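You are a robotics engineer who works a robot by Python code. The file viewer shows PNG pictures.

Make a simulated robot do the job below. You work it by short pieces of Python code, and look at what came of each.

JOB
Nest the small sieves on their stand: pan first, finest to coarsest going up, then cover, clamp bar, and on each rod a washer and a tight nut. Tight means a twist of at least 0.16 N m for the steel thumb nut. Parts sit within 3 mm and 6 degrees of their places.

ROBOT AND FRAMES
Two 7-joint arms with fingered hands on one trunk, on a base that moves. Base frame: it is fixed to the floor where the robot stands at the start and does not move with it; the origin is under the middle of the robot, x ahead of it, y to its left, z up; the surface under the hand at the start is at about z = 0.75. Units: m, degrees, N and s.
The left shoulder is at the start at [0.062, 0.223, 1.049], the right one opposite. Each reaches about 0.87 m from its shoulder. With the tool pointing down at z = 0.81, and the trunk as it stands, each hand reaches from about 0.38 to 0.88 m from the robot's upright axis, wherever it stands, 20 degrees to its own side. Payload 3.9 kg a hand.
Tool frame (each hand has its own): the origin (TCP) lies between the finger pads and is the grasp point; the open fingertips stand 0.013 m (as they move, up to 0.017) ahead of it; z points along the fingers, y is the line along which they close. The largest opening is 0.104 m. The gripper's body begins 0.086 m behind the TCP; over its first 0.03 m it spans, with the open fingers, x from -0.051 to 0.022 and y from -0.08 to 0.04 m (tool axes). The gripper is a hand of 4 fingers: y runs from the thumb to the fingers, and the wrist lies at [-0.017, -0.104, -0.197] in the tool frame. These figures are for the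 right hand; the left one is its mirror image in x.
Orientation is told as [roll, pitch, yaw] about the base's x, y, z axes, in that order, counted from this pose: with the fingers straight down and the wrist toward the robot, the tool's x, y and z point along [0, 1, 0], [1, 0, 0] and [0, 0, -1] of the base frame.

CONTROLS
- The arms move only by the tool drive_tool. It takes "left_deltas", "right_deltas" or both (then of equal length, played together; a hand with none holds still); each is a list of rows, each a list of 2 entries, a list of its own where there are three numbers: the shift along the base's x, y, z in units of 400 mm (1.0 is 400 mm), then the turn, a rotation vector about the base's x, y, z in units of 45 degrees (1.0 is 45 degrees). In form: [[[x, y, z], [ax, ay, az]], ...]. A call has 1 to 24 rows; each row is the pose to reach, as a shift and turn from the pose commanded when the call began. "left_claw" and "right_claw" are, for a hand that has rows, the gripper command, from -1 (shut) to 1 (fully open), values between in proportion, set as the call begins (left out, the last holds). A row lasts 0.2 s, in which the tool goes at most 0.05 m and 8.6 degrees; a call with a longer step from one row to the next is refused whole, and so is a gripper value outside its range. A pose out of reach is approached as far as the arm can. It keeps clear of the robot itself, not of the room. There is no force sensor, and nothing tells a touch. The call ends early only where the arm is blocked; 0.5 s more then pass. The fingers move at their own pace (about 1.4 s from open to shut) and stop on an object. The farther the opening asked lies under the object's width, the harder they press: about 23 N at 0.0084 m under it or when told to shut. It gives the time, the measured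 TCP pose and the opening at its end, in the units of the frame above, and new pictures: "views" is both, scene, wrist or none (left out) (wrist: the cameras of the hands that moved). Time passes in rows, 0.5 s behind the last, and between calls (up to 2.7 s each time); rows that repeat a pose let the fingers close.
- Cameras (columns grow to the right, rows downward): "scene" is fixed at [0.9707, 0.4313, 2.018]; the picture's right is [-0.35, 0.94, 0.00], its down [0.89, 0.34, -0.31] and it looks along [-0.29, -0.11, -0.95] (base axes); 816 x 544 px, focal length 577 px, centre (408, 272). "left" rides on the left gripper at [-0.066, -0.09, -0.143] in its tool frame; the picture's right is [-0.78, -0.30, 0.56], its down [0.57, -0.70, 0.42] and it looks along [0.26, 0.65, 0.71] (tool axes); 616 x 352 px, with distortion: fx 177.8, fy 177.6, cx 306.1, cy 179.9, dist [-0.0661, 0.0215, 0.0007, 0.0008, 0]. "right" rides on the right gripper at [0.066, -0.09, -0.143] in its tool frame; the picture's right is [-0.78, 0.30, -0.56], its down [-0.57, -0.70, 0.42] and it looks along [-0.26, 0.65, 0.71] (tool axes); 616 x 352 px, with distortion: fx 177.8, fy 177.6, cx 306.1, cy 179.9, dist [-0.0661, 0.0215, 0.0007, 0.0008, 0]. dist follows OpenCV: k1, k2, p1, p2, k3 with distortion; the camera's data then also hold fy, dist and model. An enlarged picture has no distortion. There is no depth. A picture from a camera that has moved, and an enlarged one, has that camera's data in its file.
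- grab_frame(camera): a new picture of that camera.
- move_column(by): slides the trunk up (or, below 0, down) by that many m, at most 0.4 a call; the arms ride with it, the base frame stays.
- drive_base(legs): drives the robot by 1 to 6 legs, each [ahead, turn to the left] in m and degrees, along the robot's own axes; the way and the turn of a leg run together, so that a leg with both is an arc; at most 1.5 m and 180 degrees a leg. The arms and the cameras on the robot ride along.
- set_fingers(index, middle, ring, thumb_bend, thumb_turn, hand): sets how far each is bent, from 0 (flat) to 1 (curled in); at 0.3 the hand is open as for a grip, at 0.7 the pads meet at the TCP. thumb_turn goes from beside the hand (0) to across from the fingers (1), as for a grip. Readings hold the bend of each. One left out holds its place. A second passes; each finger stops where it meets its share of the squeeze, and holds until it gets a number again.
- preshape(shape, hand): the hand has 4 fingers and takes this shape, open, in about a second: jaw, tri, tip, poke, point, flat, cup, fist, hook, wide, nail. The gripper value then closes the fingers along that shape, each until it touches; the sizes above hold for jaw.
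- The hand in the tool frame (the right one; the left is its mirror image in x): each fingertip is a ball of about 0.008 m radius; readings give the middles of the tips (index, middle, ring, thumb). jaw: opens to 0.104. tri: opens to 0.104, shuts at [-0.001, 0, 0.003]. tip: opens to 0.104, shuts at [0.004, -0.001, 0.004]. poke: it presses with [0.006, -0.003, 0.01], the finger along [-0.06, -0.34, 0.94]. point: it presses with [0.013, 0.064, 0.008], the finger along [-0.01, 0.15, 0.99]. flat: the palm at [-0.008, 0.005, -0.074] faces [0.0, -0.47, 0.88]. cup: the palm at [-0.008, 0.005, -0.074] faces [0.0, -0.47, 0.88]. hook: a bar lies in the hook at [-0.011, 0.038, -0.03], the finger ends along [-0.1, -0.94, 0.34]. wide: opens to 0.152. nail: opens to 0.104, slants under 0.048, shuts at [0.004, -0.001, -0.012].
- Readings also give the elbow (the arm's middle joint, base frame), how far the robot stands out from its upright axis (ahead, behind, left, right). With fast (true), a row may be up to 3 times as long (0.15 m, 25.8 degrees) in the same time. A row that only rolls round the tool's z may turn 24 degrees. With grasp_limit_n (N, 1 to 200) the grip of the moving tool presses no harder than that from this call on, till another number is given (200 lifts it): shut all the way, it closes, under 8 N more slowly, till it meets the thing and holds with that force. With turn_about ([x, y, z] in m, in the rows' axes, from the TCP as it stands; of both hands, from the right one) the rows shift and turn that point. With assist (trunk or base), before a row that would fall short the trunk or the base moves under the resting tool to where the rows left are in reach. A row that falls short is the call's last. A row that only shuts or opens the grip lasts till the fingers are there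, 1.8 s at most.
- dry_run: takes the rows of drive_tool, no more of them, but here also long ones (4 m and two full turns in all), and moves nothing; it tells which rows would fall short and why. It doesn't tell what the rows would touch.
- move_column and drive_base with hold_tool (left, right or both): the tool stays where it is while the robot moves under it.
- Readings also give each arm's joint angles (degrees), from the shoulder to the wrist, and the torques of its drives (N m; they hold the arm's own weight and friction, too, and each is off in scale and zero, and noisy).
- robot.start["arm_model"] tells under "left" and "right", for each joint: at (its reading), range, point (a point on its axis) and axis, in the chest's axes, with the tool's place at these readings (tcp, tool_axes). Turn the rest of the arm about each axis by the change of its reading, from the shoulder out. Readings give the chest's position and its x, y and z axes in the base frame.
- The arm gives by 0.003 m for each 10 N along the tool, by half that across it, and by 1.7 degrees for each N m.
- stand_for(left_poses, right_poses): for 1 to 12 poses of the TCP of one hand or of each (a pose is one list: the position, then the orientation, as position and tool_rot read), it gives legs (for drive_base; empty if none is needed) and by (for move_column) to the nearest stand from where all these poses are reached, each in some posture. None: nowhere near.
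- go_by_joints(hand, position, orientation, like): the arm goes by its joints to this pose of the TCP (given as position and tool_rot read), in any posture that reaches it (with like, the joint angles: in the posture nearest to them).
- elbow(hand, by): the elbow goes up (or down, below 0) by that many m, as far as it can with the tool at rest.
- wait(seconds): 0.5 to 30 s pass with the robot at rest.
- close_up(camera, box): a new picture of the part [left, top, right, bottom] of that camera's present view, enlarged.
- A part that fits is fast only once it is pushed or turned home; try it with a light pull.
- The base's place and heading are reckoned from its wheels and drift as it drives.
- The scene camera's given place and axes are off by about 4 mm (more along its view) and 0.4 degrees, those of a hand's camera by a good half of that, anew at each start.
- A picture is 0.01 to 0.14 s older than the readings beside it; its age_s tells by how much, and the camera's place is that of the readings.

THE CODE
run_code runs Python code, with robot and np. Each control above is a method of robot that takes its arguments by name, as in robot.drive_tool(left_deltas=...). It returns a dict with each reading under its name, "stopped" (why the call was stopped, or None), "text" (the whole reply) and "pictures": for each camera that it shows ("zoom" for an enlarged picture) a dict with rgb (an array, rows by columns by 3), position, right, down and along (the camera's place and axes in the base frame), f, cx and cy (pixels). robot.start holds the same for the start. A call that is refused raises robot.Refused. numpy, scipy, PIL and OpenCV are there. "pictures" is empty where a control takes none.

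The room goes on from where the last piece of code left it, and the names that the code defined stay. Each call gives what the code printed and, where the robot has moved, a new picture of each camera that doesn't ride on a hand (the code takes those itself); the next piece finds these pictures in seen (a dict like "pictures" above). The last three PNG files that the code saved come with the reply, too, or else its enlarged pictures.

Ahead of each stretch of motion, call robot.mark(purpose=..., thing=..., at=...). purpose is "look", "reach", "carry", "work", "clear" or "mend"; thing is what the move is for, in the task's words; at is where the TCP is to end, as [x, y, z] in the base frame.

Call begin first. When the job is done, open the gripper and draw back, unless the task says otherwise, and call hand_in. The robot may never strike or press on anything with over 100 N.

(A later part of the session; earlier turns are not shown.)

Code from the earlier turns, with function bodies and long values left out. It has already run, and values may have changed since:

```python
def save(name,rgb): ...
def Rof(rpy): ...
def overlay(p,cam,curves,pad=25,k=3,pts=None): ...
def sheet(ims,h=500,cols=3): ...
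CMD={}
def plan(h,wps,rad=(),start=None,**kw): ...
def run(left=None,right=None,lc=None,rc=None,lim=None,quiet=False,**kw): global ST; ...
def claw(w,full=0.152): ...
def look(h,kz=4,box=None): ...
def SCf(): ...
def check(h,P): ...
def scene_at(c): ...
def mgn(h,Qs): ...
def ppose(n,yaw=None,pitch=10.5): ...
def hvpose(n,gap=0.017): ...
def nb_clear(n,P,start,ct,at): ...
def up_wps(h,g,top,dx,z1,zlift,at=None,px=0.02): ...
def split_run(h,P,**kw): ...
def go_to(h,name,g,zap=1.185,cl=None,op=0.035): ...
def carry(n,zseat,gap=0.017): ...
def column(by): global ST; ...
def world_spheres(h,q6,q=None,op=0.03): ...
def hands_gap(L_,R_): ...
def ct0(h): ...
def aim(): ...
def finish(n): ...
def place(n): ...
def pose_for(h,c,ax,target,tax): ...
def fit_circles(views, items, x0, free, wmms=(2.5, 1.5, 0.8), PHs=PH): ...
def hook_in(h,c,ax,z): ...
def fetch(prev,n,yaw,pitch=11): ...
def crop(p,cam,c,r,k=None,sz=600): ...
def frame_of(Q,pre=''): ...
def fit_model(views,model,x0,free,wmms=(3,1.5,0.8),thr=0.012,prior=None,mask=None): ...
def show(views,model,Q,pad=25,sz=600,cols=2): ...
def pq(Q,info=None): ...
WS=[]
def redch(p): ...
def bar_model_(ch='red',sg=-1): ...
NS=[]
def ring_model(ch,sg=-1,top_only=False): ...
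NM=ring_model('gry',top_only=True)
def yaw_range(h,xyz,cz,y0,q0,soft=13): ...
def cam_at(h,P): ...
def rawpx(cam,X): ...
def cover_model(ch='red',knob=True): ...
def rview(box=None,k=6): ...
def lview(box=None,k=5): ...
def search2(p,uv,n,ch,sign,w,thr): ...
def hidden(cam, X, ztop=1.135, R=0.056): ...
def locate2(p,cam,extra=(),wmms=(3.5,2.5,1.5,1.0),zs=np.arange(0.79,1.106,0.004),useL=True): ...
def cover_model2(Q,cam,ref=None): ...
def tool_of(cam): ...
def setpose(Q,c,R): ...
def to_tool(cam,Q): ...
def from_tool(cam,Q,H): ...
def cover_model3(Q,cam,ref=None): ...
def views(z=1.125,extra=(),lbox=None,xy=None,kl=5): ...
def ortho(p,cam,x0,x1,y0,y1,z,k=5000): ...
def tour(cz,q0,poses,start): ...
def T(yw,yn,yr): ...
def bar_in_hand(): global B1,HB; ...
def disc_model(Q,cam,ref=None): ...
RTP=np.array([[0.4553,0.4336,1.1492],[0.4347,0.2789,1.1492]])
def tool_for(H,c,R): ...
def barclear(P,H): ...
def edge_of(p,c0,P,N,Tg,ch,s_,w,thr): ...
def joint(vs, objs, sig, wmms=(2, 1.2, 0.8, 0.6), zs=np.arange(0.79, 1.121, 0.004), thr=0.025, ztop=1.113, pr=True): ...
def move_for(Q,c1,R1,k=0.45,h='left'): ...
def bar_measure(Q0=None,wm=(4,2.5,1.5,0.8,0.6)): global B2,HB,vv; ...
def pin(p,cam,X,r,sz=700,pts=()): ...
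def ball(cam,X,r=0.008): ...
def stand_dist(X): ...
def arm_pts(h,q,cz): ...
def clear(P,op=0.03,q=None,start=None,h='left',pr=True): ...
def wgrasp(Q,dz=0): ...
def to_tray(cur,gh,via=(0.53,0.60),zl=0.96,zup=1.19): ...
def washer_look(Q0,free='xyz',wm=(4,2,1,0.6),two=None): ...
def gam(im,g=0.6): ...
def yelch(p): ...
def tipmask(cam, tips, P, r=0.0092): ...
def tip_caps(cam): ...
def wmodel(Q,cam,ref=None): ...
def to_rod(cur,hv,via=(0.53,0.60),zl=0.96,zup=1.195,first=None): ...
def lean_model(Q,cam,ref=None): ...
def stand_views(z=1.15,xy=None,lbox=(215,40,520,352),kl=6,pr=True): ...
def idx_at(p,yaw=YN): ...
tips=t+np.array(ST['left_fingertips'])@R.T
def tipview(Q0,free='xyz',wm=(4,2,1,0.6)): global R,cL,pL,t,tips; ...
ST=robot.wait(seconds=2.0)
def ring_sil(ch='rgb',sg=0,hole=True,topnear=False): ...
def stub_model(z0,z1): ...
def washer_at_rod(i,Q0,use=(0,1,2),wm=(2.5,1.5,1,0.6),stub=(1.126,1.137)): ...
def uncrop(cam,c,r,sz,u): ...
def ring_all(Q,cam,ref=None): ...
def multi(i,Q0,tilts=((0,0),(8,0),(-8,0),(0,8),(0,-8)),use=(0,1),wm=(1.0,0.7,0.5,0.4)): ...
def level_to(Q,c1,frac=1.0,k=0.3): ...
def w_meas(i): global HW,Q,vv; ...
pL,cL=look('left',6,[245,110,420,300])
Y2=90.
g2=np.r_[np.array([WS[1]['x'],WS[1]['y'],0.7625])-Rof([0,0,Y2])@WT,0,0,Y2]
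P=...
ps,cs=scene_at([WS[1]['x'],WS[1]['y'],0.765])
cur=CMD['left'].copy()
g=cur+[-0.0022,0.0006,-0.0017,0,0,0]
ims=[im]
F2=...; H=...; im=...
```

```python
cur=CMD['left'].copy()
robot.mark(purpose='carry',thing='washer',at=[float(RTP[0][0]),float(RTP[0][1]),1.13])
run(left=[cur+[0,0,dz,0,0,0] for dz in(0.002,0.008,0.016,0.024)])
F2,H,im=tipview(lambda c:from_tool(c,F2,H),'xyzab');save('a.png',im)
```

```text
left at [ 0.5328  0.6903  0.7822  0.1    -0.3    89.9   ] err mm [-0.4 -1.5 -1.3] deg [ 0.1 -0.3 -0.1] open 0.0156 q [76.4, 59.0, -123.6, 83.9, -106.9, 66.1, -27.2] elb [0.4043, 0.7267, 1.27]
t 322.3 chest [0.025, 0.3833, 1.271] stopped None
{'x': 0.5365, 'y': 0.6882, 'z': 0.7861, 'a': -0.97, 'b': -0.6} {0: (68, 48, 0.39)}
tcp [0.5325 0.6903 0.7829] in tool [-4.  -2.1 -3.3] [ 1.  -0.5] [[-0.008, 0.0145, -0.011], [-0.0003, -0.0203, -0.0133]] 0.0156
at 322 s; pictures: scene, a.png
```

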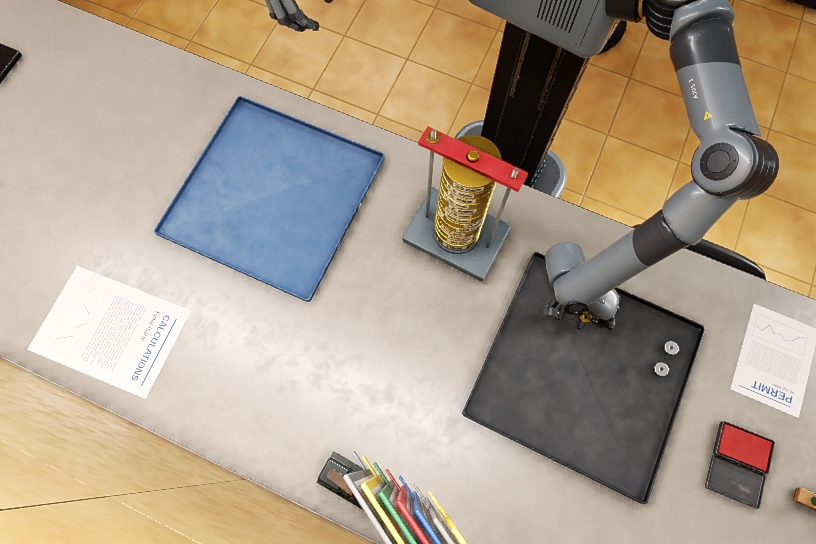

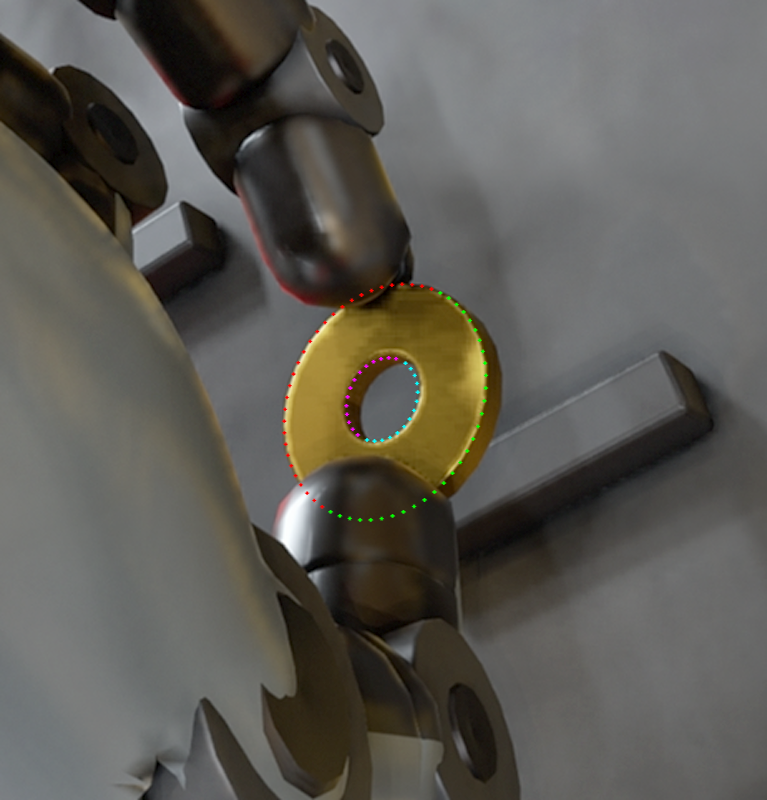

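```python
HW=(np.array([-0.0043,-0.0024,-0.0036]),H[1]);cur=CMD['left'].copy()
hv=np.r_[np.array([*RTP[0][:2],1.1492+0.010])-Rof([0,0,Y2])@HW[0],0,0,Y2]+[0,0.0015,0.003,0,0,0];print(hv)
P=plan('left',[np.r_[cur[0]+0.015,cur[1]-0.015,0.95,0,0,Y2],[0.53,0.54,1.185,0,0,Y2],np.r_[hv[:2],1.185,hv[3:]],hv],[(0.08,0.1),(0.1,0.07),(0.05,0.018)],v0=0.006,v1=0.004,acc=0.006,v=0.042)
hd,fd,Qs=clear(P,0.03);check('left',P);assert len(P)<=24 and min(hd[:-4])>18
run(left=P);print([ST['left_fingertips'][j] for j in(0,3)])
Q=dict(F2,R=0.0118,r=0.0043,T=0.003)
vv=stand_views(1.16,RTP[0][:2]);Q=from_tool(vv[0][1],Q,HW);print('predicted',np.round(1000*(frame_of(Q)[0]-RTP[0]),1),np.degrees([Q['a'],Q['b']]).round(1))
c0=frame_of(Q)[0];save('b.png',sheet([gam(crop(p,c,c0,0.03,sz=700),0.8) for p,c in vv[:2]],700,2))
Q,HW2=washer_at_rod(0,Q,use=(0,1),wm=(1.0,0.7,0.5,0.4))
```

```text
[ 0.451   0.4375  1.1586  0.      0.     90.    ]
rows 19 hand [94, 93, 92, 83, 71, 62, 56, 55, 62, 72, 89, 84, 65, 49, 28, 19, 18, 15, 12] forearm 136 190 margin 8(j6) [ 131.   53. -117.  108.  -63.  100.  -19.]
left at [ 0.4494  0.4367  1.155   0.1    -0.3    89.9   ] err mm [-1.6 -0.8 -3.6] deg [ 0.1 -0.3 -0.1] open 0.0155 q [126.6, 54.0, -112.8, 108.3, -65.2, 102.7, -17.0] elb [0.37, 0.644, 1.4779]
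t 326.5 chest [0.0252, 0.3841, 1.2687] stopped None
[[-0.008, 0.0145, -0.011], [-0.0003, -0.0203, -0.0133]]
{(0, 0): (118, 85, 0.25), (0, 2): (163, 144, 0.15), (1, 0): (4, 2, 1.36), (1, 2): (13, 7, 0.47), (2, 2): (22, 4, 2.38)} {0: ([0.8, 0.2, -0.6], [-0.03, 0.14, -0.03], [('L', 7), ('R', 29)]), 2: ([-1.0, -1.5, -0.9], [0.12, -0.16, -0.11], [('R', 56)])}
predicted [-0.4  0.3  8.8] [-0.9 -0.7]
{'x': 0.4554, 'y': 0.4337, 'z': 1.1585, 'a': 0.37, 'b': 0.43} {0: (142, 118, 0.45), 1: (154, 131, 0.57)}
rod seen off by [-0.21  0.27] {0: (28, 21, 0.23), 1: (23, 23, 0.16)}
hole bottom - rod top [0.1 0.1 6.3] in tool [-4.8 -2.6 -4.1] [-0.2  0.6]
at 327 s; pictures: scene, b.png, a.png
```

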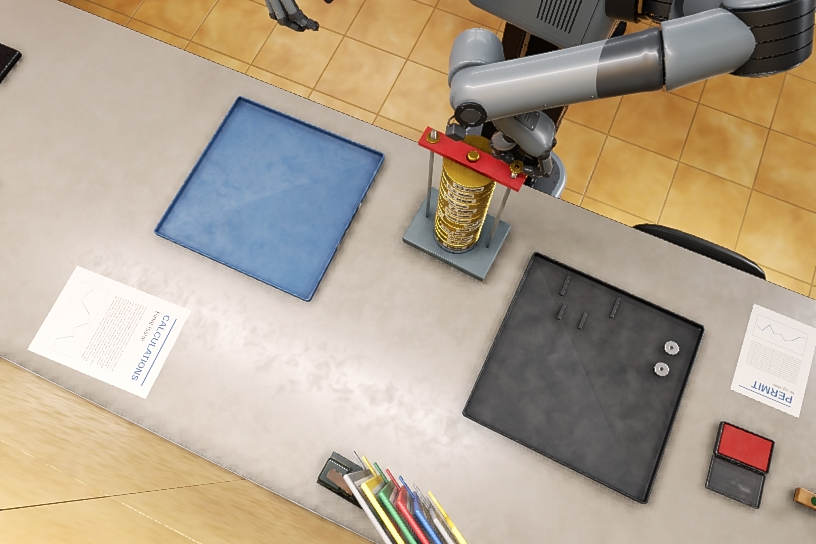

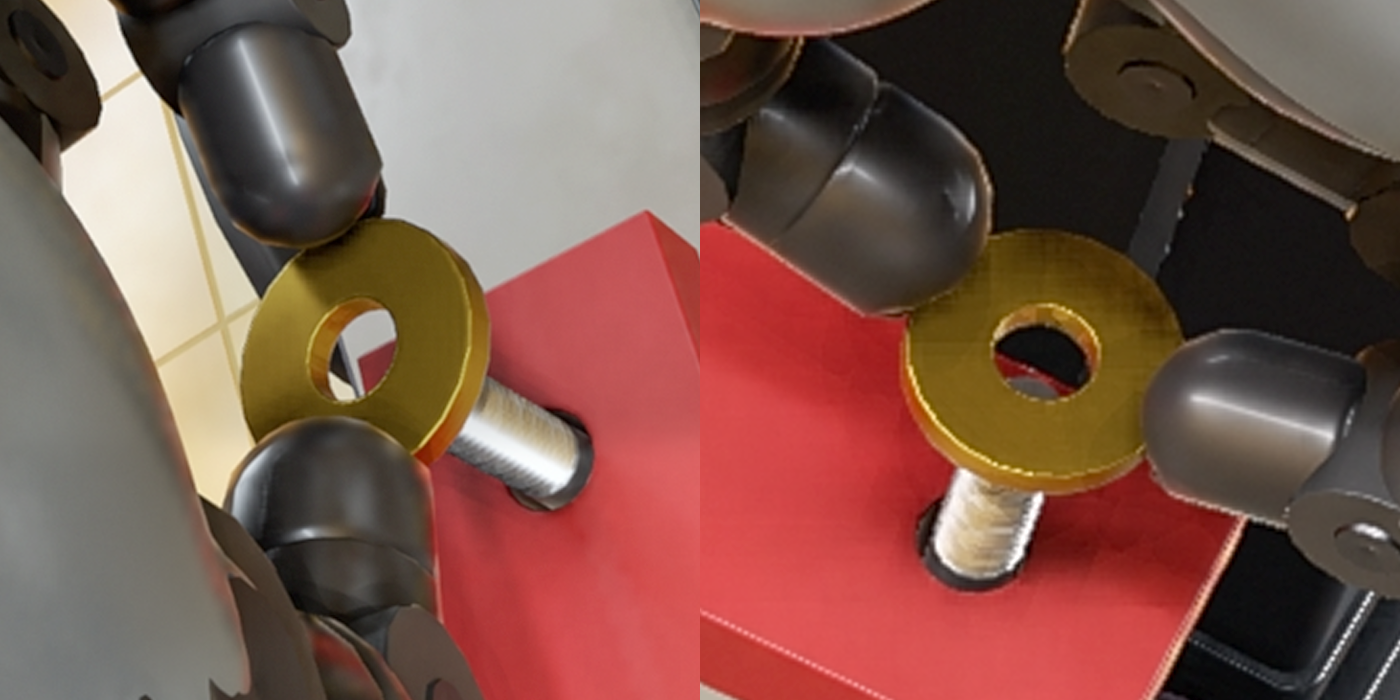

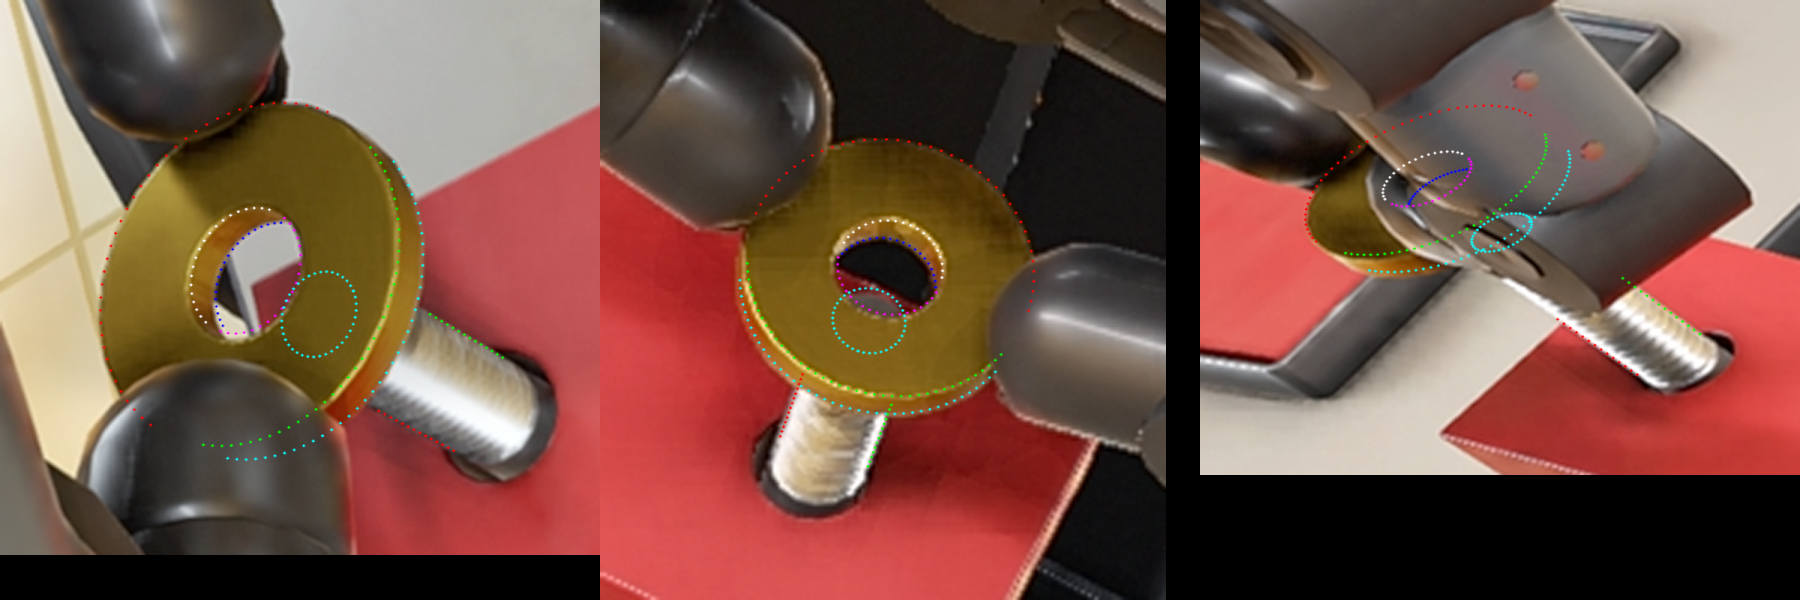

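```python
HW=HW2;cur=CMD['left'].copy()
run(left=[cur+[-0.0003,0,dz,0,0,0] for dz in(-0.002,-0.004,-0.0056)])
w_meas(0)
```

```text
left at [ 0.4496  0.4358  1.1492  0.1    -0.4    89.9   ] err mm [-1.1 -1.7 -3.8] deg [ 0.1 -0.4 -0.1] open 0.0155 q [126.1, 53.6, -112.9, 108.3, -65.5, 102.2, -16.7] elb [0.3715, 0.6376, 1.478]
t 327.4 chest [0.0248, 0.3838, 1.2687] stopped None
predicted [-0.2 -0.5  4.3] [0.4 0.4]
{'x': 0.4551, 'y': 0.433, 'z': 1.1536, 'a': 0.46, 'b': 0.45} {0: (140, 117, 0.47), 1: (153, 133, 0.53)}
rod seen off by [-0.18  0.26] {0: (26, 24, 0.25), 1: (22, 20, 0.27)}
hole bottom - rod top [-0.2 -0.6  1.4] in tool [-4.8 -2.6 -4.2] [-0.3  0.6]
at 327 s; pictures: scene, a.png
```

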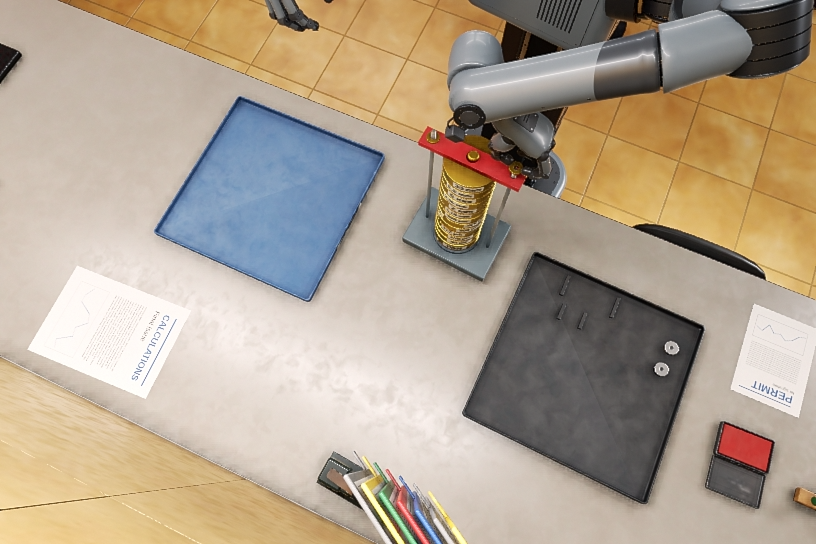

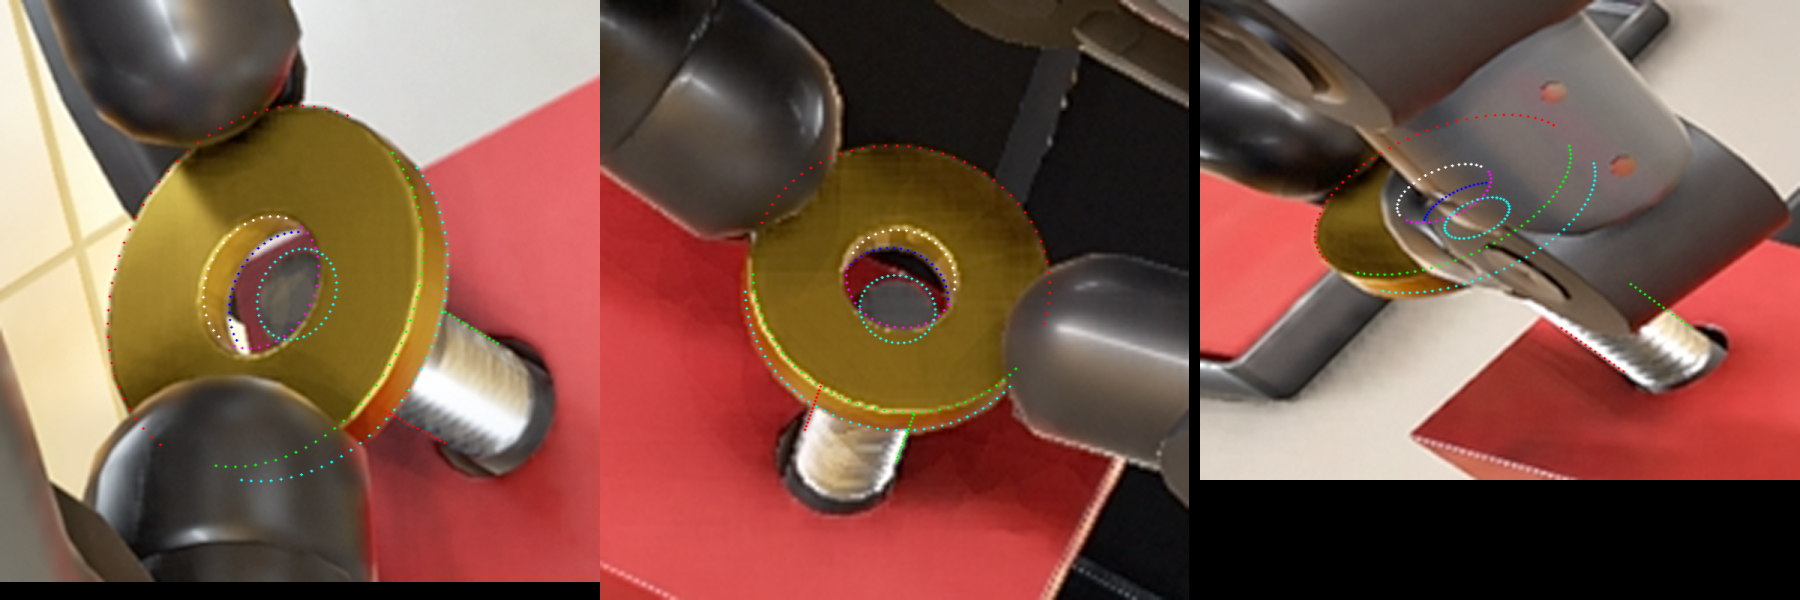

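```python
cur=CMD['left'].copy();a=cur+[0.0001,0.0008,0,0,0,0];H0=HW
run(left=[a+[0,0,dz,0,0,0] for dz in(-0.0005,-0.002,-0.0042)])
w_meas(0)
off=frame_of(Q)[0]-RTP[0]
if abs(HW[0][2]-H0[0][2])<0.001 and off[2]<0.0012 and np.hypot(*off[:2])<0.001:
    a=CMD['left']+np.r_[-0.6*off[:2],0,0,0,0];D=off[2]+1.1492-1.1295
    run(left=[a+[0,0,-D*f,0,0,0] for f in(0.08,0.22,0.42,0.62,0.82,1.0)])
    vv=stand_views(1.14,RTP[0][:2],pr=False);t,R=tool_of(vv[0][1]);c0=t+R@HW[0];print(c0,[ST['left_fingertips'][j] for j in(0,3)])
    save('b.png',sheet([gam(crop(p,c,c0,0.03,sz=600),0.8) for p,c in vv],600,3))
```

```text
left at [ 0.4503  0.4353  1.1456  0.1    -0.4    89.9   ] err mm [-0.5 -3.  -3.2] deg [ 0.1 -0.4 -0.1] open 0.0155 q [125.7, 53.4, -113.0, 108.3, -65.8, 101.8, -16.5] elb [0.3704, 0.6402, 1.4728]
t 328.2 chest [0.0248, 0.384, 1.2687] stopped None
predicted [ 0.5 -0.4  0.3] [0.5 0.4]
{'x': 0.4556, 'y': 0.4334, 'z': 1.1491, 'a': 0.96, 'b': -0.38} {0: (132, 118, 0.41), 1: (153, 138, 0.5)}
rod seen off by [-0.14  0.19] {0: (18, 12, 0.78), 1: (4, 3, 0.49)}
hole bottom - rod top [ 0.2 -0.2 -3.1] in tool [-4.6 -2.4 -3.7] [-0.8 -0.2]
left at [ 0.45    0.4365  1.126   0.1    -0.4    89.9   ] err mm [-0.6 -1.9 -3.2] deg [ 0.1 -0.4 -0.1] open 0.0155 q [123.8, 52.5, -113.6, 109.0, -67.1, 99.8, -15.1] elb [0.3793, 0.6375, 1.4703]
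t 329.9 chest [0.0249, 0.3838, 1.2687] stopped None
[0.4546 0.4344 1.1297] [[-0.008, 0.0145, -0.011], [-0.0003, -0.0203, -0.0133]]
at 330 s; pictures: scene, a.png, b.png
```

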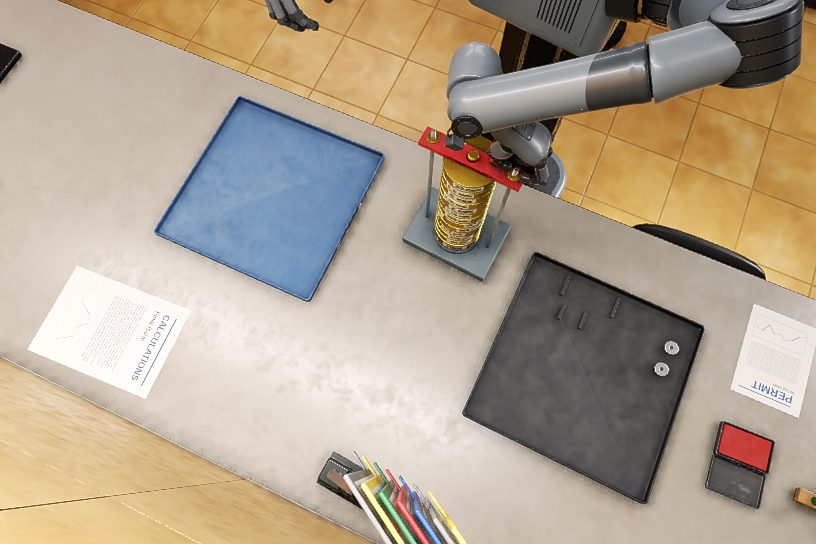

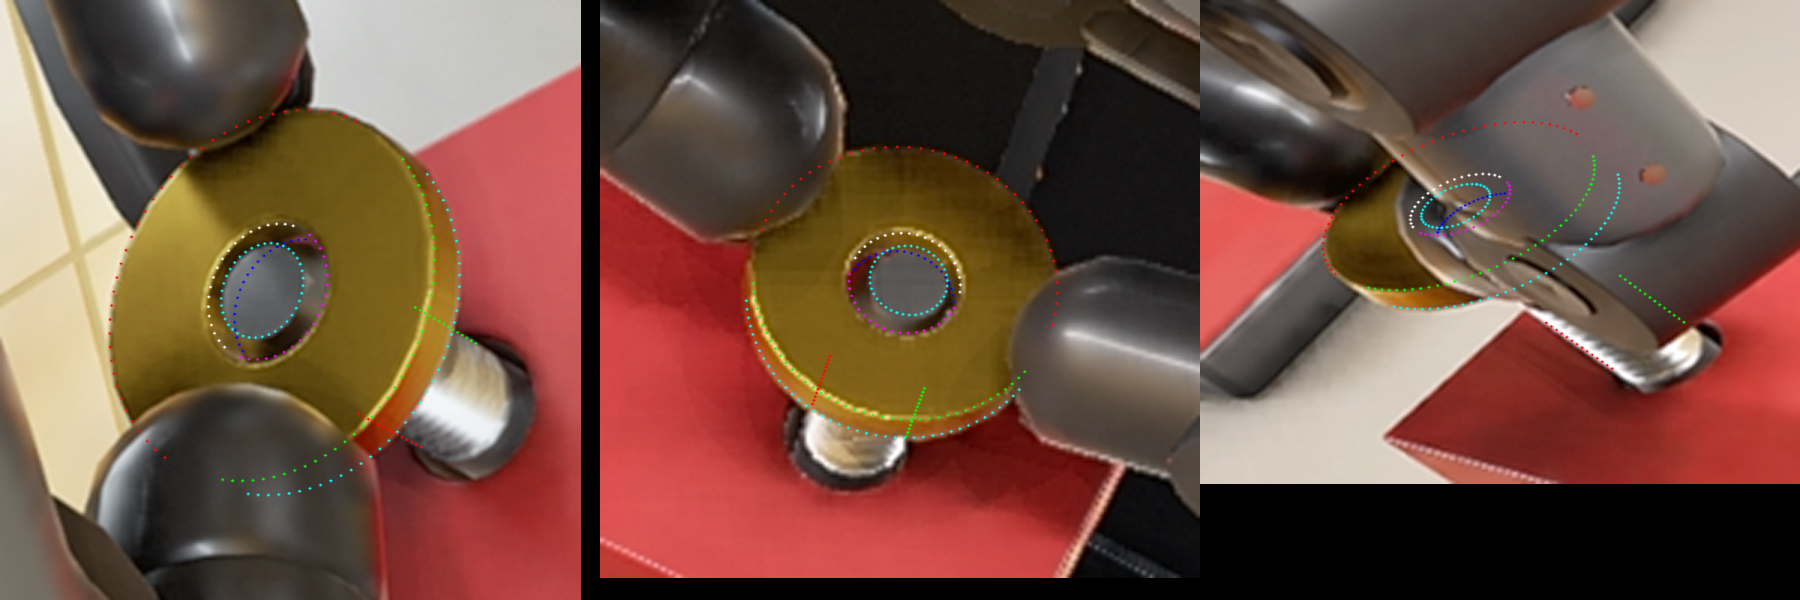

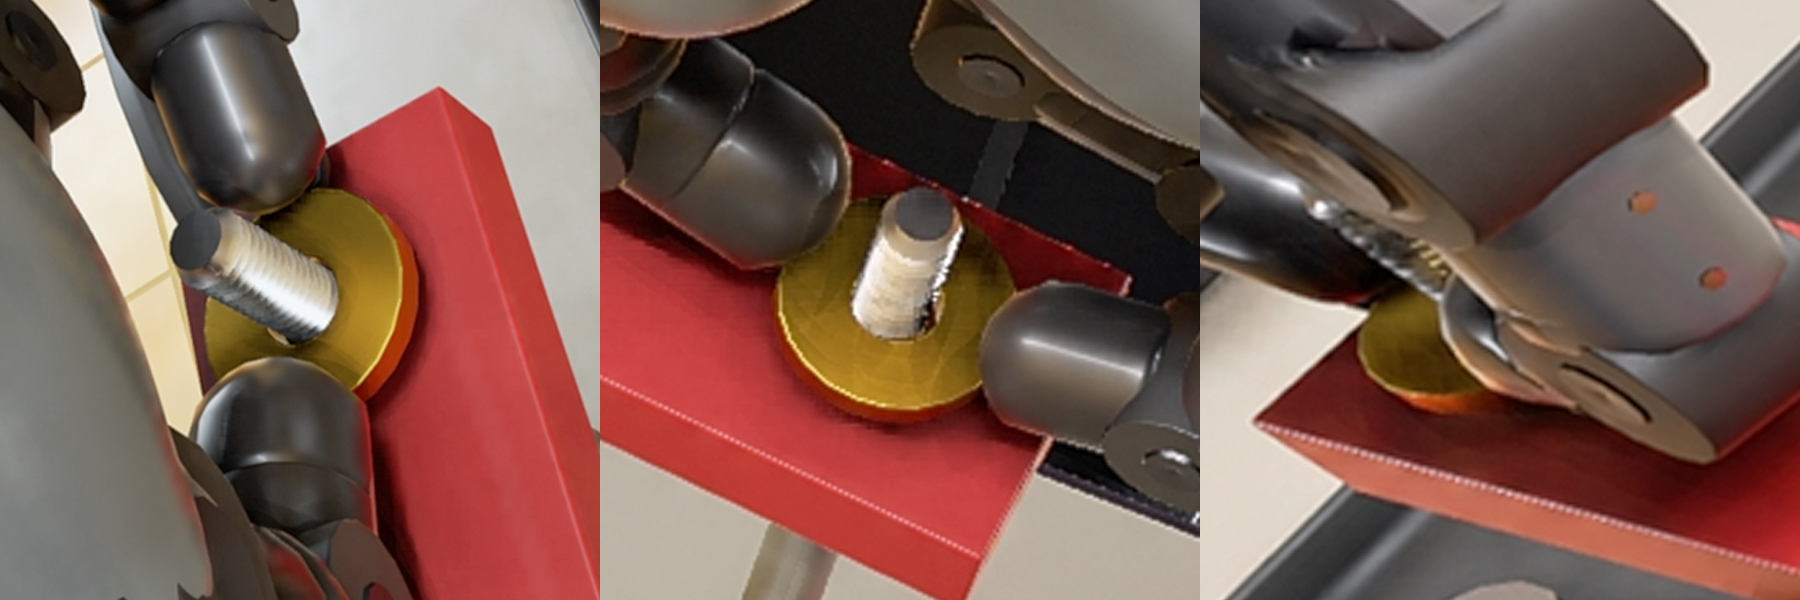

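```python
cur=CMD['left'].copy()
robot.mark(purpose='clear',thing='washer',at=[float(cur[0]),float(cur[1]),1.18])
run(left=[cur],lc=claw(0.034,0.104),quiet=True)
NT=np.array([0.001,0.001,-0.0003])
def ngrasp(Q,yaw=90.): return np.r_[np.array([Q['x'],Q['y'],0.766])-Rof([0,0,yaw])@NT,0,0,yaw]
gn=ngrasp(NS[0]);gh=gn+[0.001,0.001,0.042,0,0,0]
P=plan('left',[np.r_[cur[:2],1.185,cur[3:]],[0.50,0.62,1.17,0,0,90],np.r_[gh[0],gh[1]-0.01,0.94,gh[3:]],gh],[(0.022,0.04),(0.1,0.1),(0.1,0.07)],v0=0.006,acc=0.014,v=0.049)
hd,fd,Qs=clear(np.vstack([P,gn]),0.03);check('left',np.vstack([P,gn]));assert min(hd[3:])>15
robot.mark(purpose='reach',thing='thumb nut',at=list(map(float,gn[:3])))
run(left=P)
ST=robot.preshape(shape='tri',hand='left');print(ST['left_fingertips'],ST['left_opening'],ST['left_bend'],ST['stopped'])
def nutview(Q0,free='xyz',wm=(4,2,1,0.6),model=None):
    global t,R,pL,cL,tips
    pL,cL=look('left',6,[245,110,440,320]);redch(yelch(pL));t,R=tool_of(cL);TP=tip_caps(cL);model=model or NM
    Q,info=fit_model([(pL,cL)],model,Q0(cL) if callable(Q0) else Q0,free,wmms=wm,thr=0.02,mask=lambda vi,P:tipmask(cL,TP,P,0.0085));H=to_tool(cL,Q)
    pq({k:Q[k] for k in 'xyzab'},info);print('tcp',t.round(4),'in tool',(1000*H[0]).round(1),np.degrees(H[1][:2,2]).round(1),ST['left_fingertips'],ST['left_opening'])
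    return Q,H,gam(overlay(pL,cL,[m[0] for m in model(Q,cL)],pad=170,k=None),0.8)
N0,H,im=nutview(NS[0]);save('a.png',im)
ps,cs=scene_at([*SCf(),1.125]);save('b.png',ps['rgb'])
```

```text
rows 18 hand [-4, 9, 10, 24, 61, 96, 135, 145, 149, 161, 175, 197, 222, 245, 260, 270, 278, 280] forearm 173 314 margin 10(j6) [  70.   71. -132.   70. -103.   46.  -47.]
left at [ 0.5306  0.8832  0.8041  0.     -0.2    89.8   ] err mm [-2.  -1.9 -3.6] deg [ 0.  -0.2 -0.2] open 0.0348 q [71.5, 79.8, -124.7, 77.4, -108.9, 52.1, -49.0] elb [0.3386, 0.8091, 1.2935]
t 335.1 chest [0.0249, 0.3841, 1.2688] stopped None
[[-0.0122, 0.0577, 0.0042], [0.0103, 0.0567, 0.0033], [0.03, -0.007, -0.0541], [0.0001, -0.0579, 0.0022]] 0.0938 [0.32, 0.33, 0.95, 0.36, 0.98] None
{'x': 0.5283, 'y': 0.8859, 'z': 0.7635, 'a': 0.0, 'b': 0.0} {0: (88, 52, 0.94)}
tcp [0.5309 0.884  0.8058] in tool [ 2.7  1.8 42.3] [-0.   0.1] [[-0.0122, 0.0577, 0.0042], [0.0103, 0.0567, 0.0033], [0.03, -0.007, -0.0541], [0.0001, -0.0579, 0.0022]] 0.0938
at 339 s; pictures: scene, a.png, b.png
```

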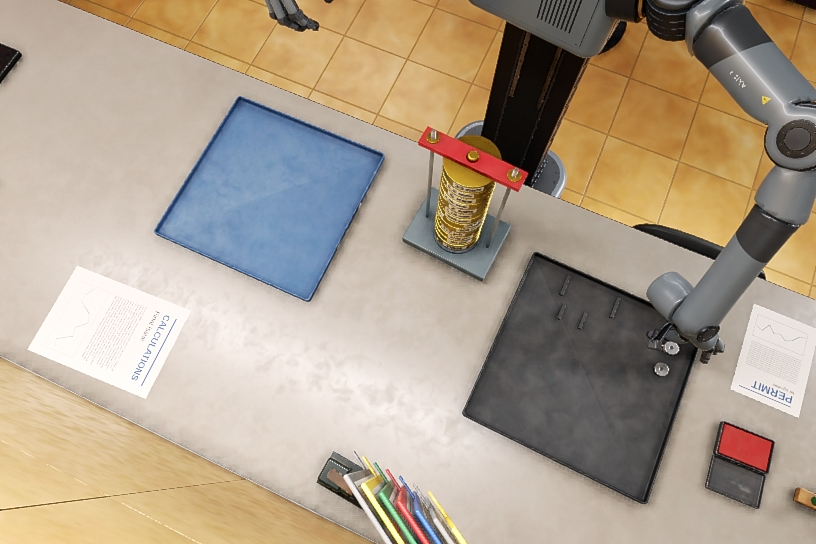

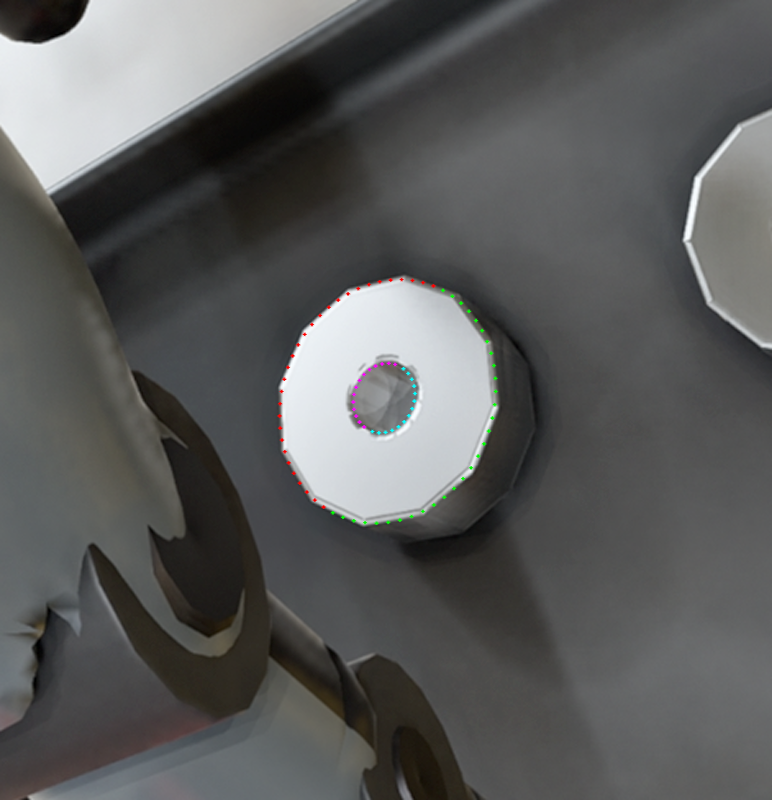

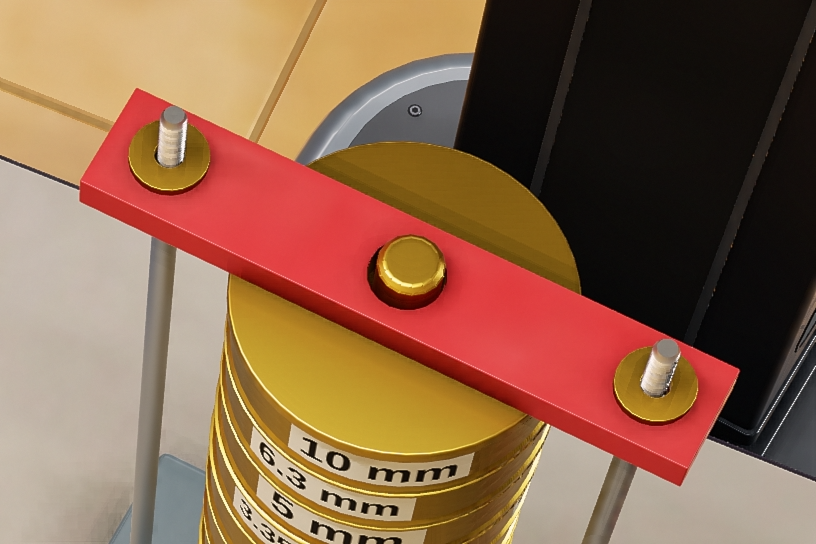

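```python
def nut_model(bottom=True,hole=True):
  def m(Q,cam,ref=None):
    c,R=frame_of(Q);rf=ref or Q;c0,R0=frame_of(rf);v=R0.T@(cam['position']-c0);o=[];s=np.linspace(-0.7,0.7,6);ap=Q['Rv']*np.cos(np.pi/12);hl=Q['Rv']*np.sin(np.pi/12)
    for k in range(12):
        a=k*np.pi/6;n=np.array([np.cos(a),np.sin(a),0]);tg=np.array([-n[1],n[0],0]);vis=n@v>rf['Rv']
        o.append(((ap-(0.0002 if vis else 0))*n+np.outer(s*hl,tg)+[0,0,-0.0001 if vis else -0.0003],np.tile(n,(6,1))))
        if vis and bottom: o.append((ap*n+np.outer(s*hl,tg)+[0,0,-Q['T']+0.0003],np.tile(n,(6,1))))
    if hole:
        ph=np.linspace(0,2*np.pi,24,endpoint=False);d=np.c_[np.cos(ph),np.sin(ph),0*ph];o.append((d*Q['r'],-d))
    return [(c+P@R.T,N@R.T,np.cross(N,[0,0,1.])@R.T,'rgb',0) for P,N in o]
  return m
NTOP=nut_model(False);NFULL=nut_model()
def nut_fit(vs,Q0,free,wm=(1.5,1,0.6),model=None,ws=(0,7.5,15,22.5),mask=None,thr=0.02):
    best=None
    for w in ws:
        Q,info=fit_model(vs,model or NTOP,dict(Q0,w=Q0.get('w',0)+np.radians(w)),free,wmms=wm,thr=thr,mask=mask);n=sum(v[1] for v in info.values())
        if best is None or n>best[0]: best=(n,Q,info)
    return best[1],best[2]
p3,c3=scene_at([0.55,0.87,0.76])
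for i in range(2):
    NS[i],info=nut_fit([(p3,c3)],dict(NS[i],Rv=0.0152,T=0.014,r=0.0043,z=0.766),['x','y','w','Rv','r']);pq(NS[i],info)
N0,info=nut_fit([(pL,cL)],dict(NS[0],x=N0['x'],y=N0['y'],z=N0['z'],Rv=0.015),'xyzw',ws=(0,));pq(N0,info)
N0,info=nut_fit([(pL,cL)],N0,['x','y','z','w','T','r'],model=NFULL,ws=(0,),wm=(1.5,1,0.6),thr=0.008);pq(N0,info);print(to_tool(cL,N0)[0],t)
save('a.png',sheet([gam(overlay(pL,cL,[np.vstack([m[0] for m in NFULL(N0,cL)])],pad=40,k=None),0.7),overlay(p3,c3,[np.vstack([m[0] for m in NFULL(N,c3)]) for N in NS],pad=20,k=None)],750,2))
```

```text
{'x': 0.5305, 'y': 0.8852, 'z': 0.766, 'R': 0.0149, 'r': 0.0044, 'T': 0.014, 'a': 0.0, 'b': 0.0, 'Rv': 0.0152, 'w': 9.8} {0: (88, 86, 0.23)}
{'x': 0.5842, 'y': 0.8753, 'z': 0.766, 'R': 0.0148, 'r': 0.0044, 'T': 0.014, 'a': 0.0, 'b': 0.0, 'Rv': 0.0152, 'w': -9.58} {0: (96, 96, 0.19)}
{'x': 0.53, 'y': 0.8835, 'z': 0.768, 'R': 0.0149, 'r': 0.0044, 'T': 0.014, 'a': 0.0, 'b': 0.0, 'Rv': 0.015, 'w': 9.78} {0: (96, 84, 0.34)}
{'x': 0.5299, 'y': 0.8836, 'z': 0.7678, 'R': 0.0149, 'r': 0.0044, 'T': 0.0101, 'a': 0.0, 'b': 0.0, 'Rv': 0.015, 'w': 10.21} {0: (126, 112, 0.33)}
[ 0.0011 -0.0004  0.0381] [0.5309 0.884  0.8058]
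at 341 s; pictures: a.png
```

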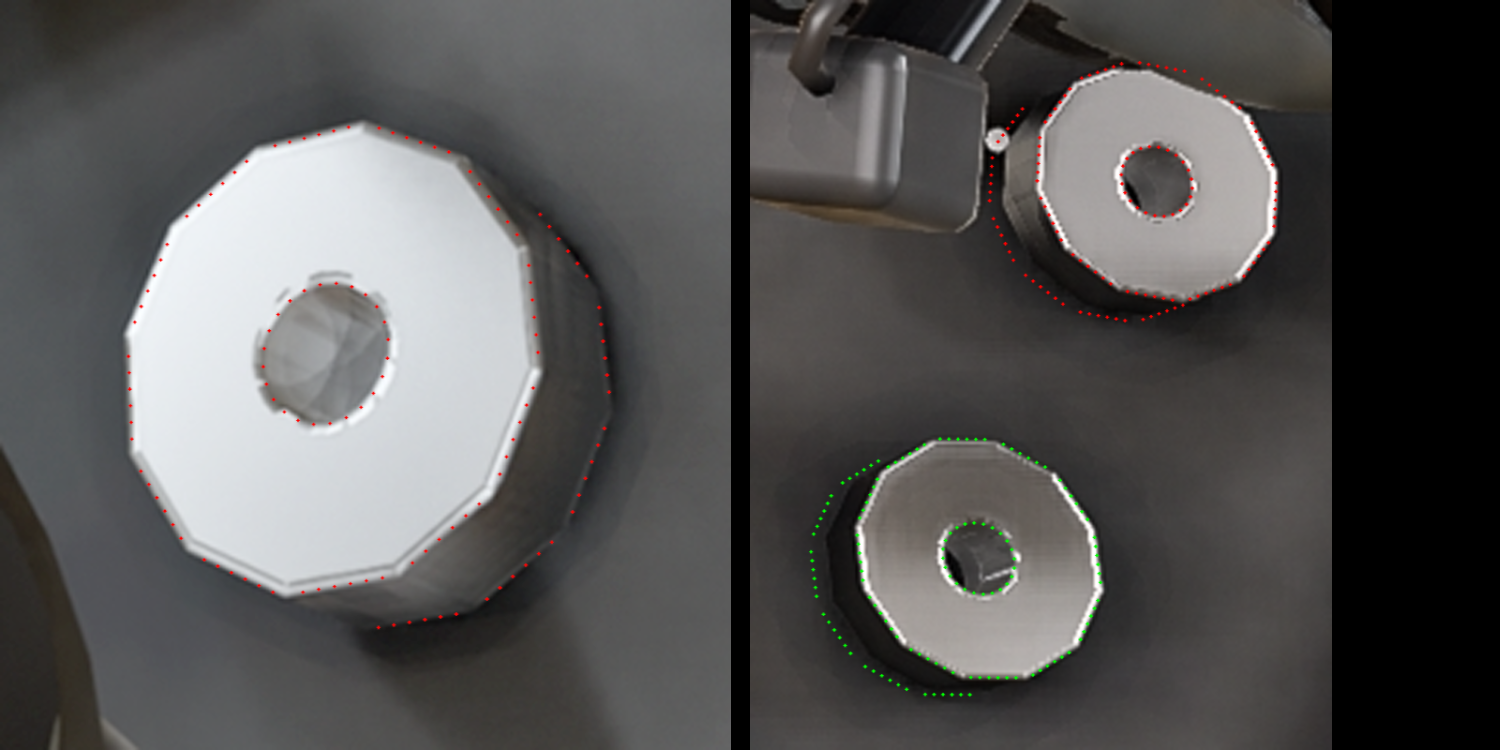

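```python
for N in NS: N.update(T=0.010,Rv=0.0151,r=0.0044)
N0.update(T=0.010,Rv=0.0151,r=0.0044)
cur=CMD['left'].copy();g=cur+[-0.0015,-0.0003,-0.0392,0,0,0]
P=plan('left',[g],v=0.009,v0=0.002,v1=0.002,acc=0.002);print(len(P))
run(left=P,lc=claw(0.040,0.104),lim=200)
N0,H,im=nutview(dict(N0,z=0.767),'xyzw',wm=(3,2,1,0.6),model=NFULL);print(ST['left_joint torques']);save('a.png',im)
```

```text
8
left at [ 0.5326  0.8844  0.7658 -0.2    -0.1    89.9   ] err mm [ 1.5 -0.4 -2.7] deg [-0.2 -0.1 -0.1] open 0.039 q [65.8, 73.6, -123.6, 70.7, -107.8, 48.9, -47.5] elb [0.3517, 0.7943, 1.2626]
t 344.8 chest [0.0246, 0.3837, 1.2702] stopped None
{'x': 0.5302, 'y': 0.8839, 'z': 0.7682, 'a': 0.0, 'b': 0.0} {0: (98, 86, 0.3)}
tcp [0.5314 0.8834 0.7674] in tool [ 1.1  0.5 -0.8] [-0.2  0.1] [[-0.0092, 0.0277, 0.0042], [0.011, 0.028, 0.0036], [0.03, -0.007, -0.0541], [0.0001, -0.0278, 0.0029]] 0.039
[10.44, 8.09, 4.05, -1.54, -0.02, 0.34, -0.13]
at 345 s; pictures: scene, a.png
```

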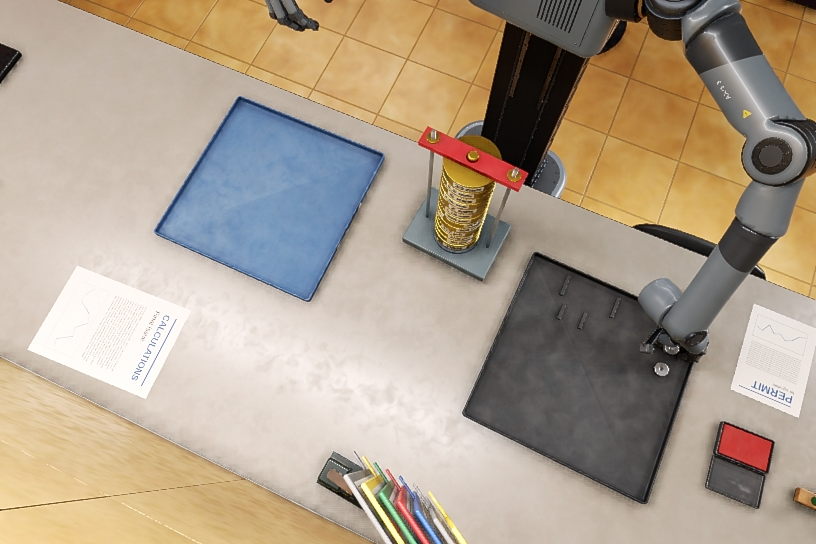

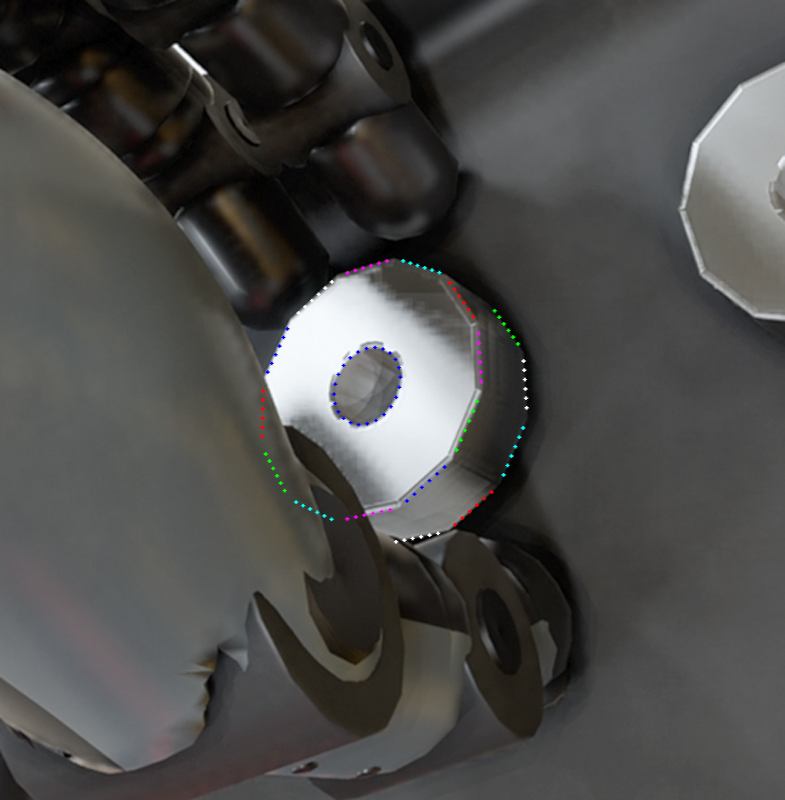

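```python
cur=CMD['left'].copy()
run(left=[cur],lc=-1,lim=12)
N0,H,im0=nutview(N0,'xyzwab',wm=(2,1,0.6),model=NFULL)
robot.mark(purpose='carry',thing='thumb nut',at=[float(RTP[1][0]),float(RTP[1][1]),1.158])
run(left=[cur+[0,0,dz,0,0,0] for dz in(0.003,0.009,0.017,0.026)])
N0,H,im=nutview(lambda c:from_tool(c,N0,H),'xyzwab',wm=(2,1,0.6),model=NFULL);save('a.png',sheet([im0,im],750,2))
```

```text
left at [ 0.5307  0.8816  0.7672 -0.2     0.     89.9   ] err mm [-0.4 -3.2 -1.3] deg [-0.2  0.  -0.1] open 0.0274 q [65.8, 73.7, -123.6, 70.7, -107.8, 48.8, -47.5] elb [0.3517, 0.7943, 1.2626]
t 345.5 chest [0.0246, 0.3834, 1.2701] stopped None
{'x': 0.5303, 'y': 0.8835, 'z': 0.7688, 'a': 1.08, 'b': 1.03} {0: (89, 74, 0.31)}
tcp [0.5312 0.8829 0.7676] in tool [ 1.   0.6 -1.2] [-1.3  1. ] [[-0.0088, 0.0205, 0.0043], [0.0111, 0.0195, 0.0042], [0.03, -0.007, -0.0541], [-0.0001, -0.0237, 0.0029]] 0.0274
left at [ 0.5297  0.8841  0.7915 -0.1    -0.2    89.9   ] err mm [-1.4 -0.7 -3. ] deg [-0.1 -0.2 -0.1] open 0.0219 q [69.3, 77.9, -123.9, 75.7, -109.2, 51.3, -47.8] elb [0.3397, 0.8071, 1.2828]
t 346.7 chest [0.0249, 0.3841, 1.2701] stopped None
{'x': 0.5295, 'y': 0.8834, 'z': 0.791, 'a': -8.82, 'b': -4.75} {0: (53, 35, 0.69)}
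tcp [0.5314 0.8831 0.792 ] in tool [2.  0.3 1. ] [ 8.5 -4.6] [[-0.0079, 0.017, 0.0038], [0.0109, 0.0167, 0.0048], [0.0298, -0.0068, -0.0609], [0.0002, -0.021, 0.0028]] 0.0219
at 347 s; pictures: scene, a.png
```

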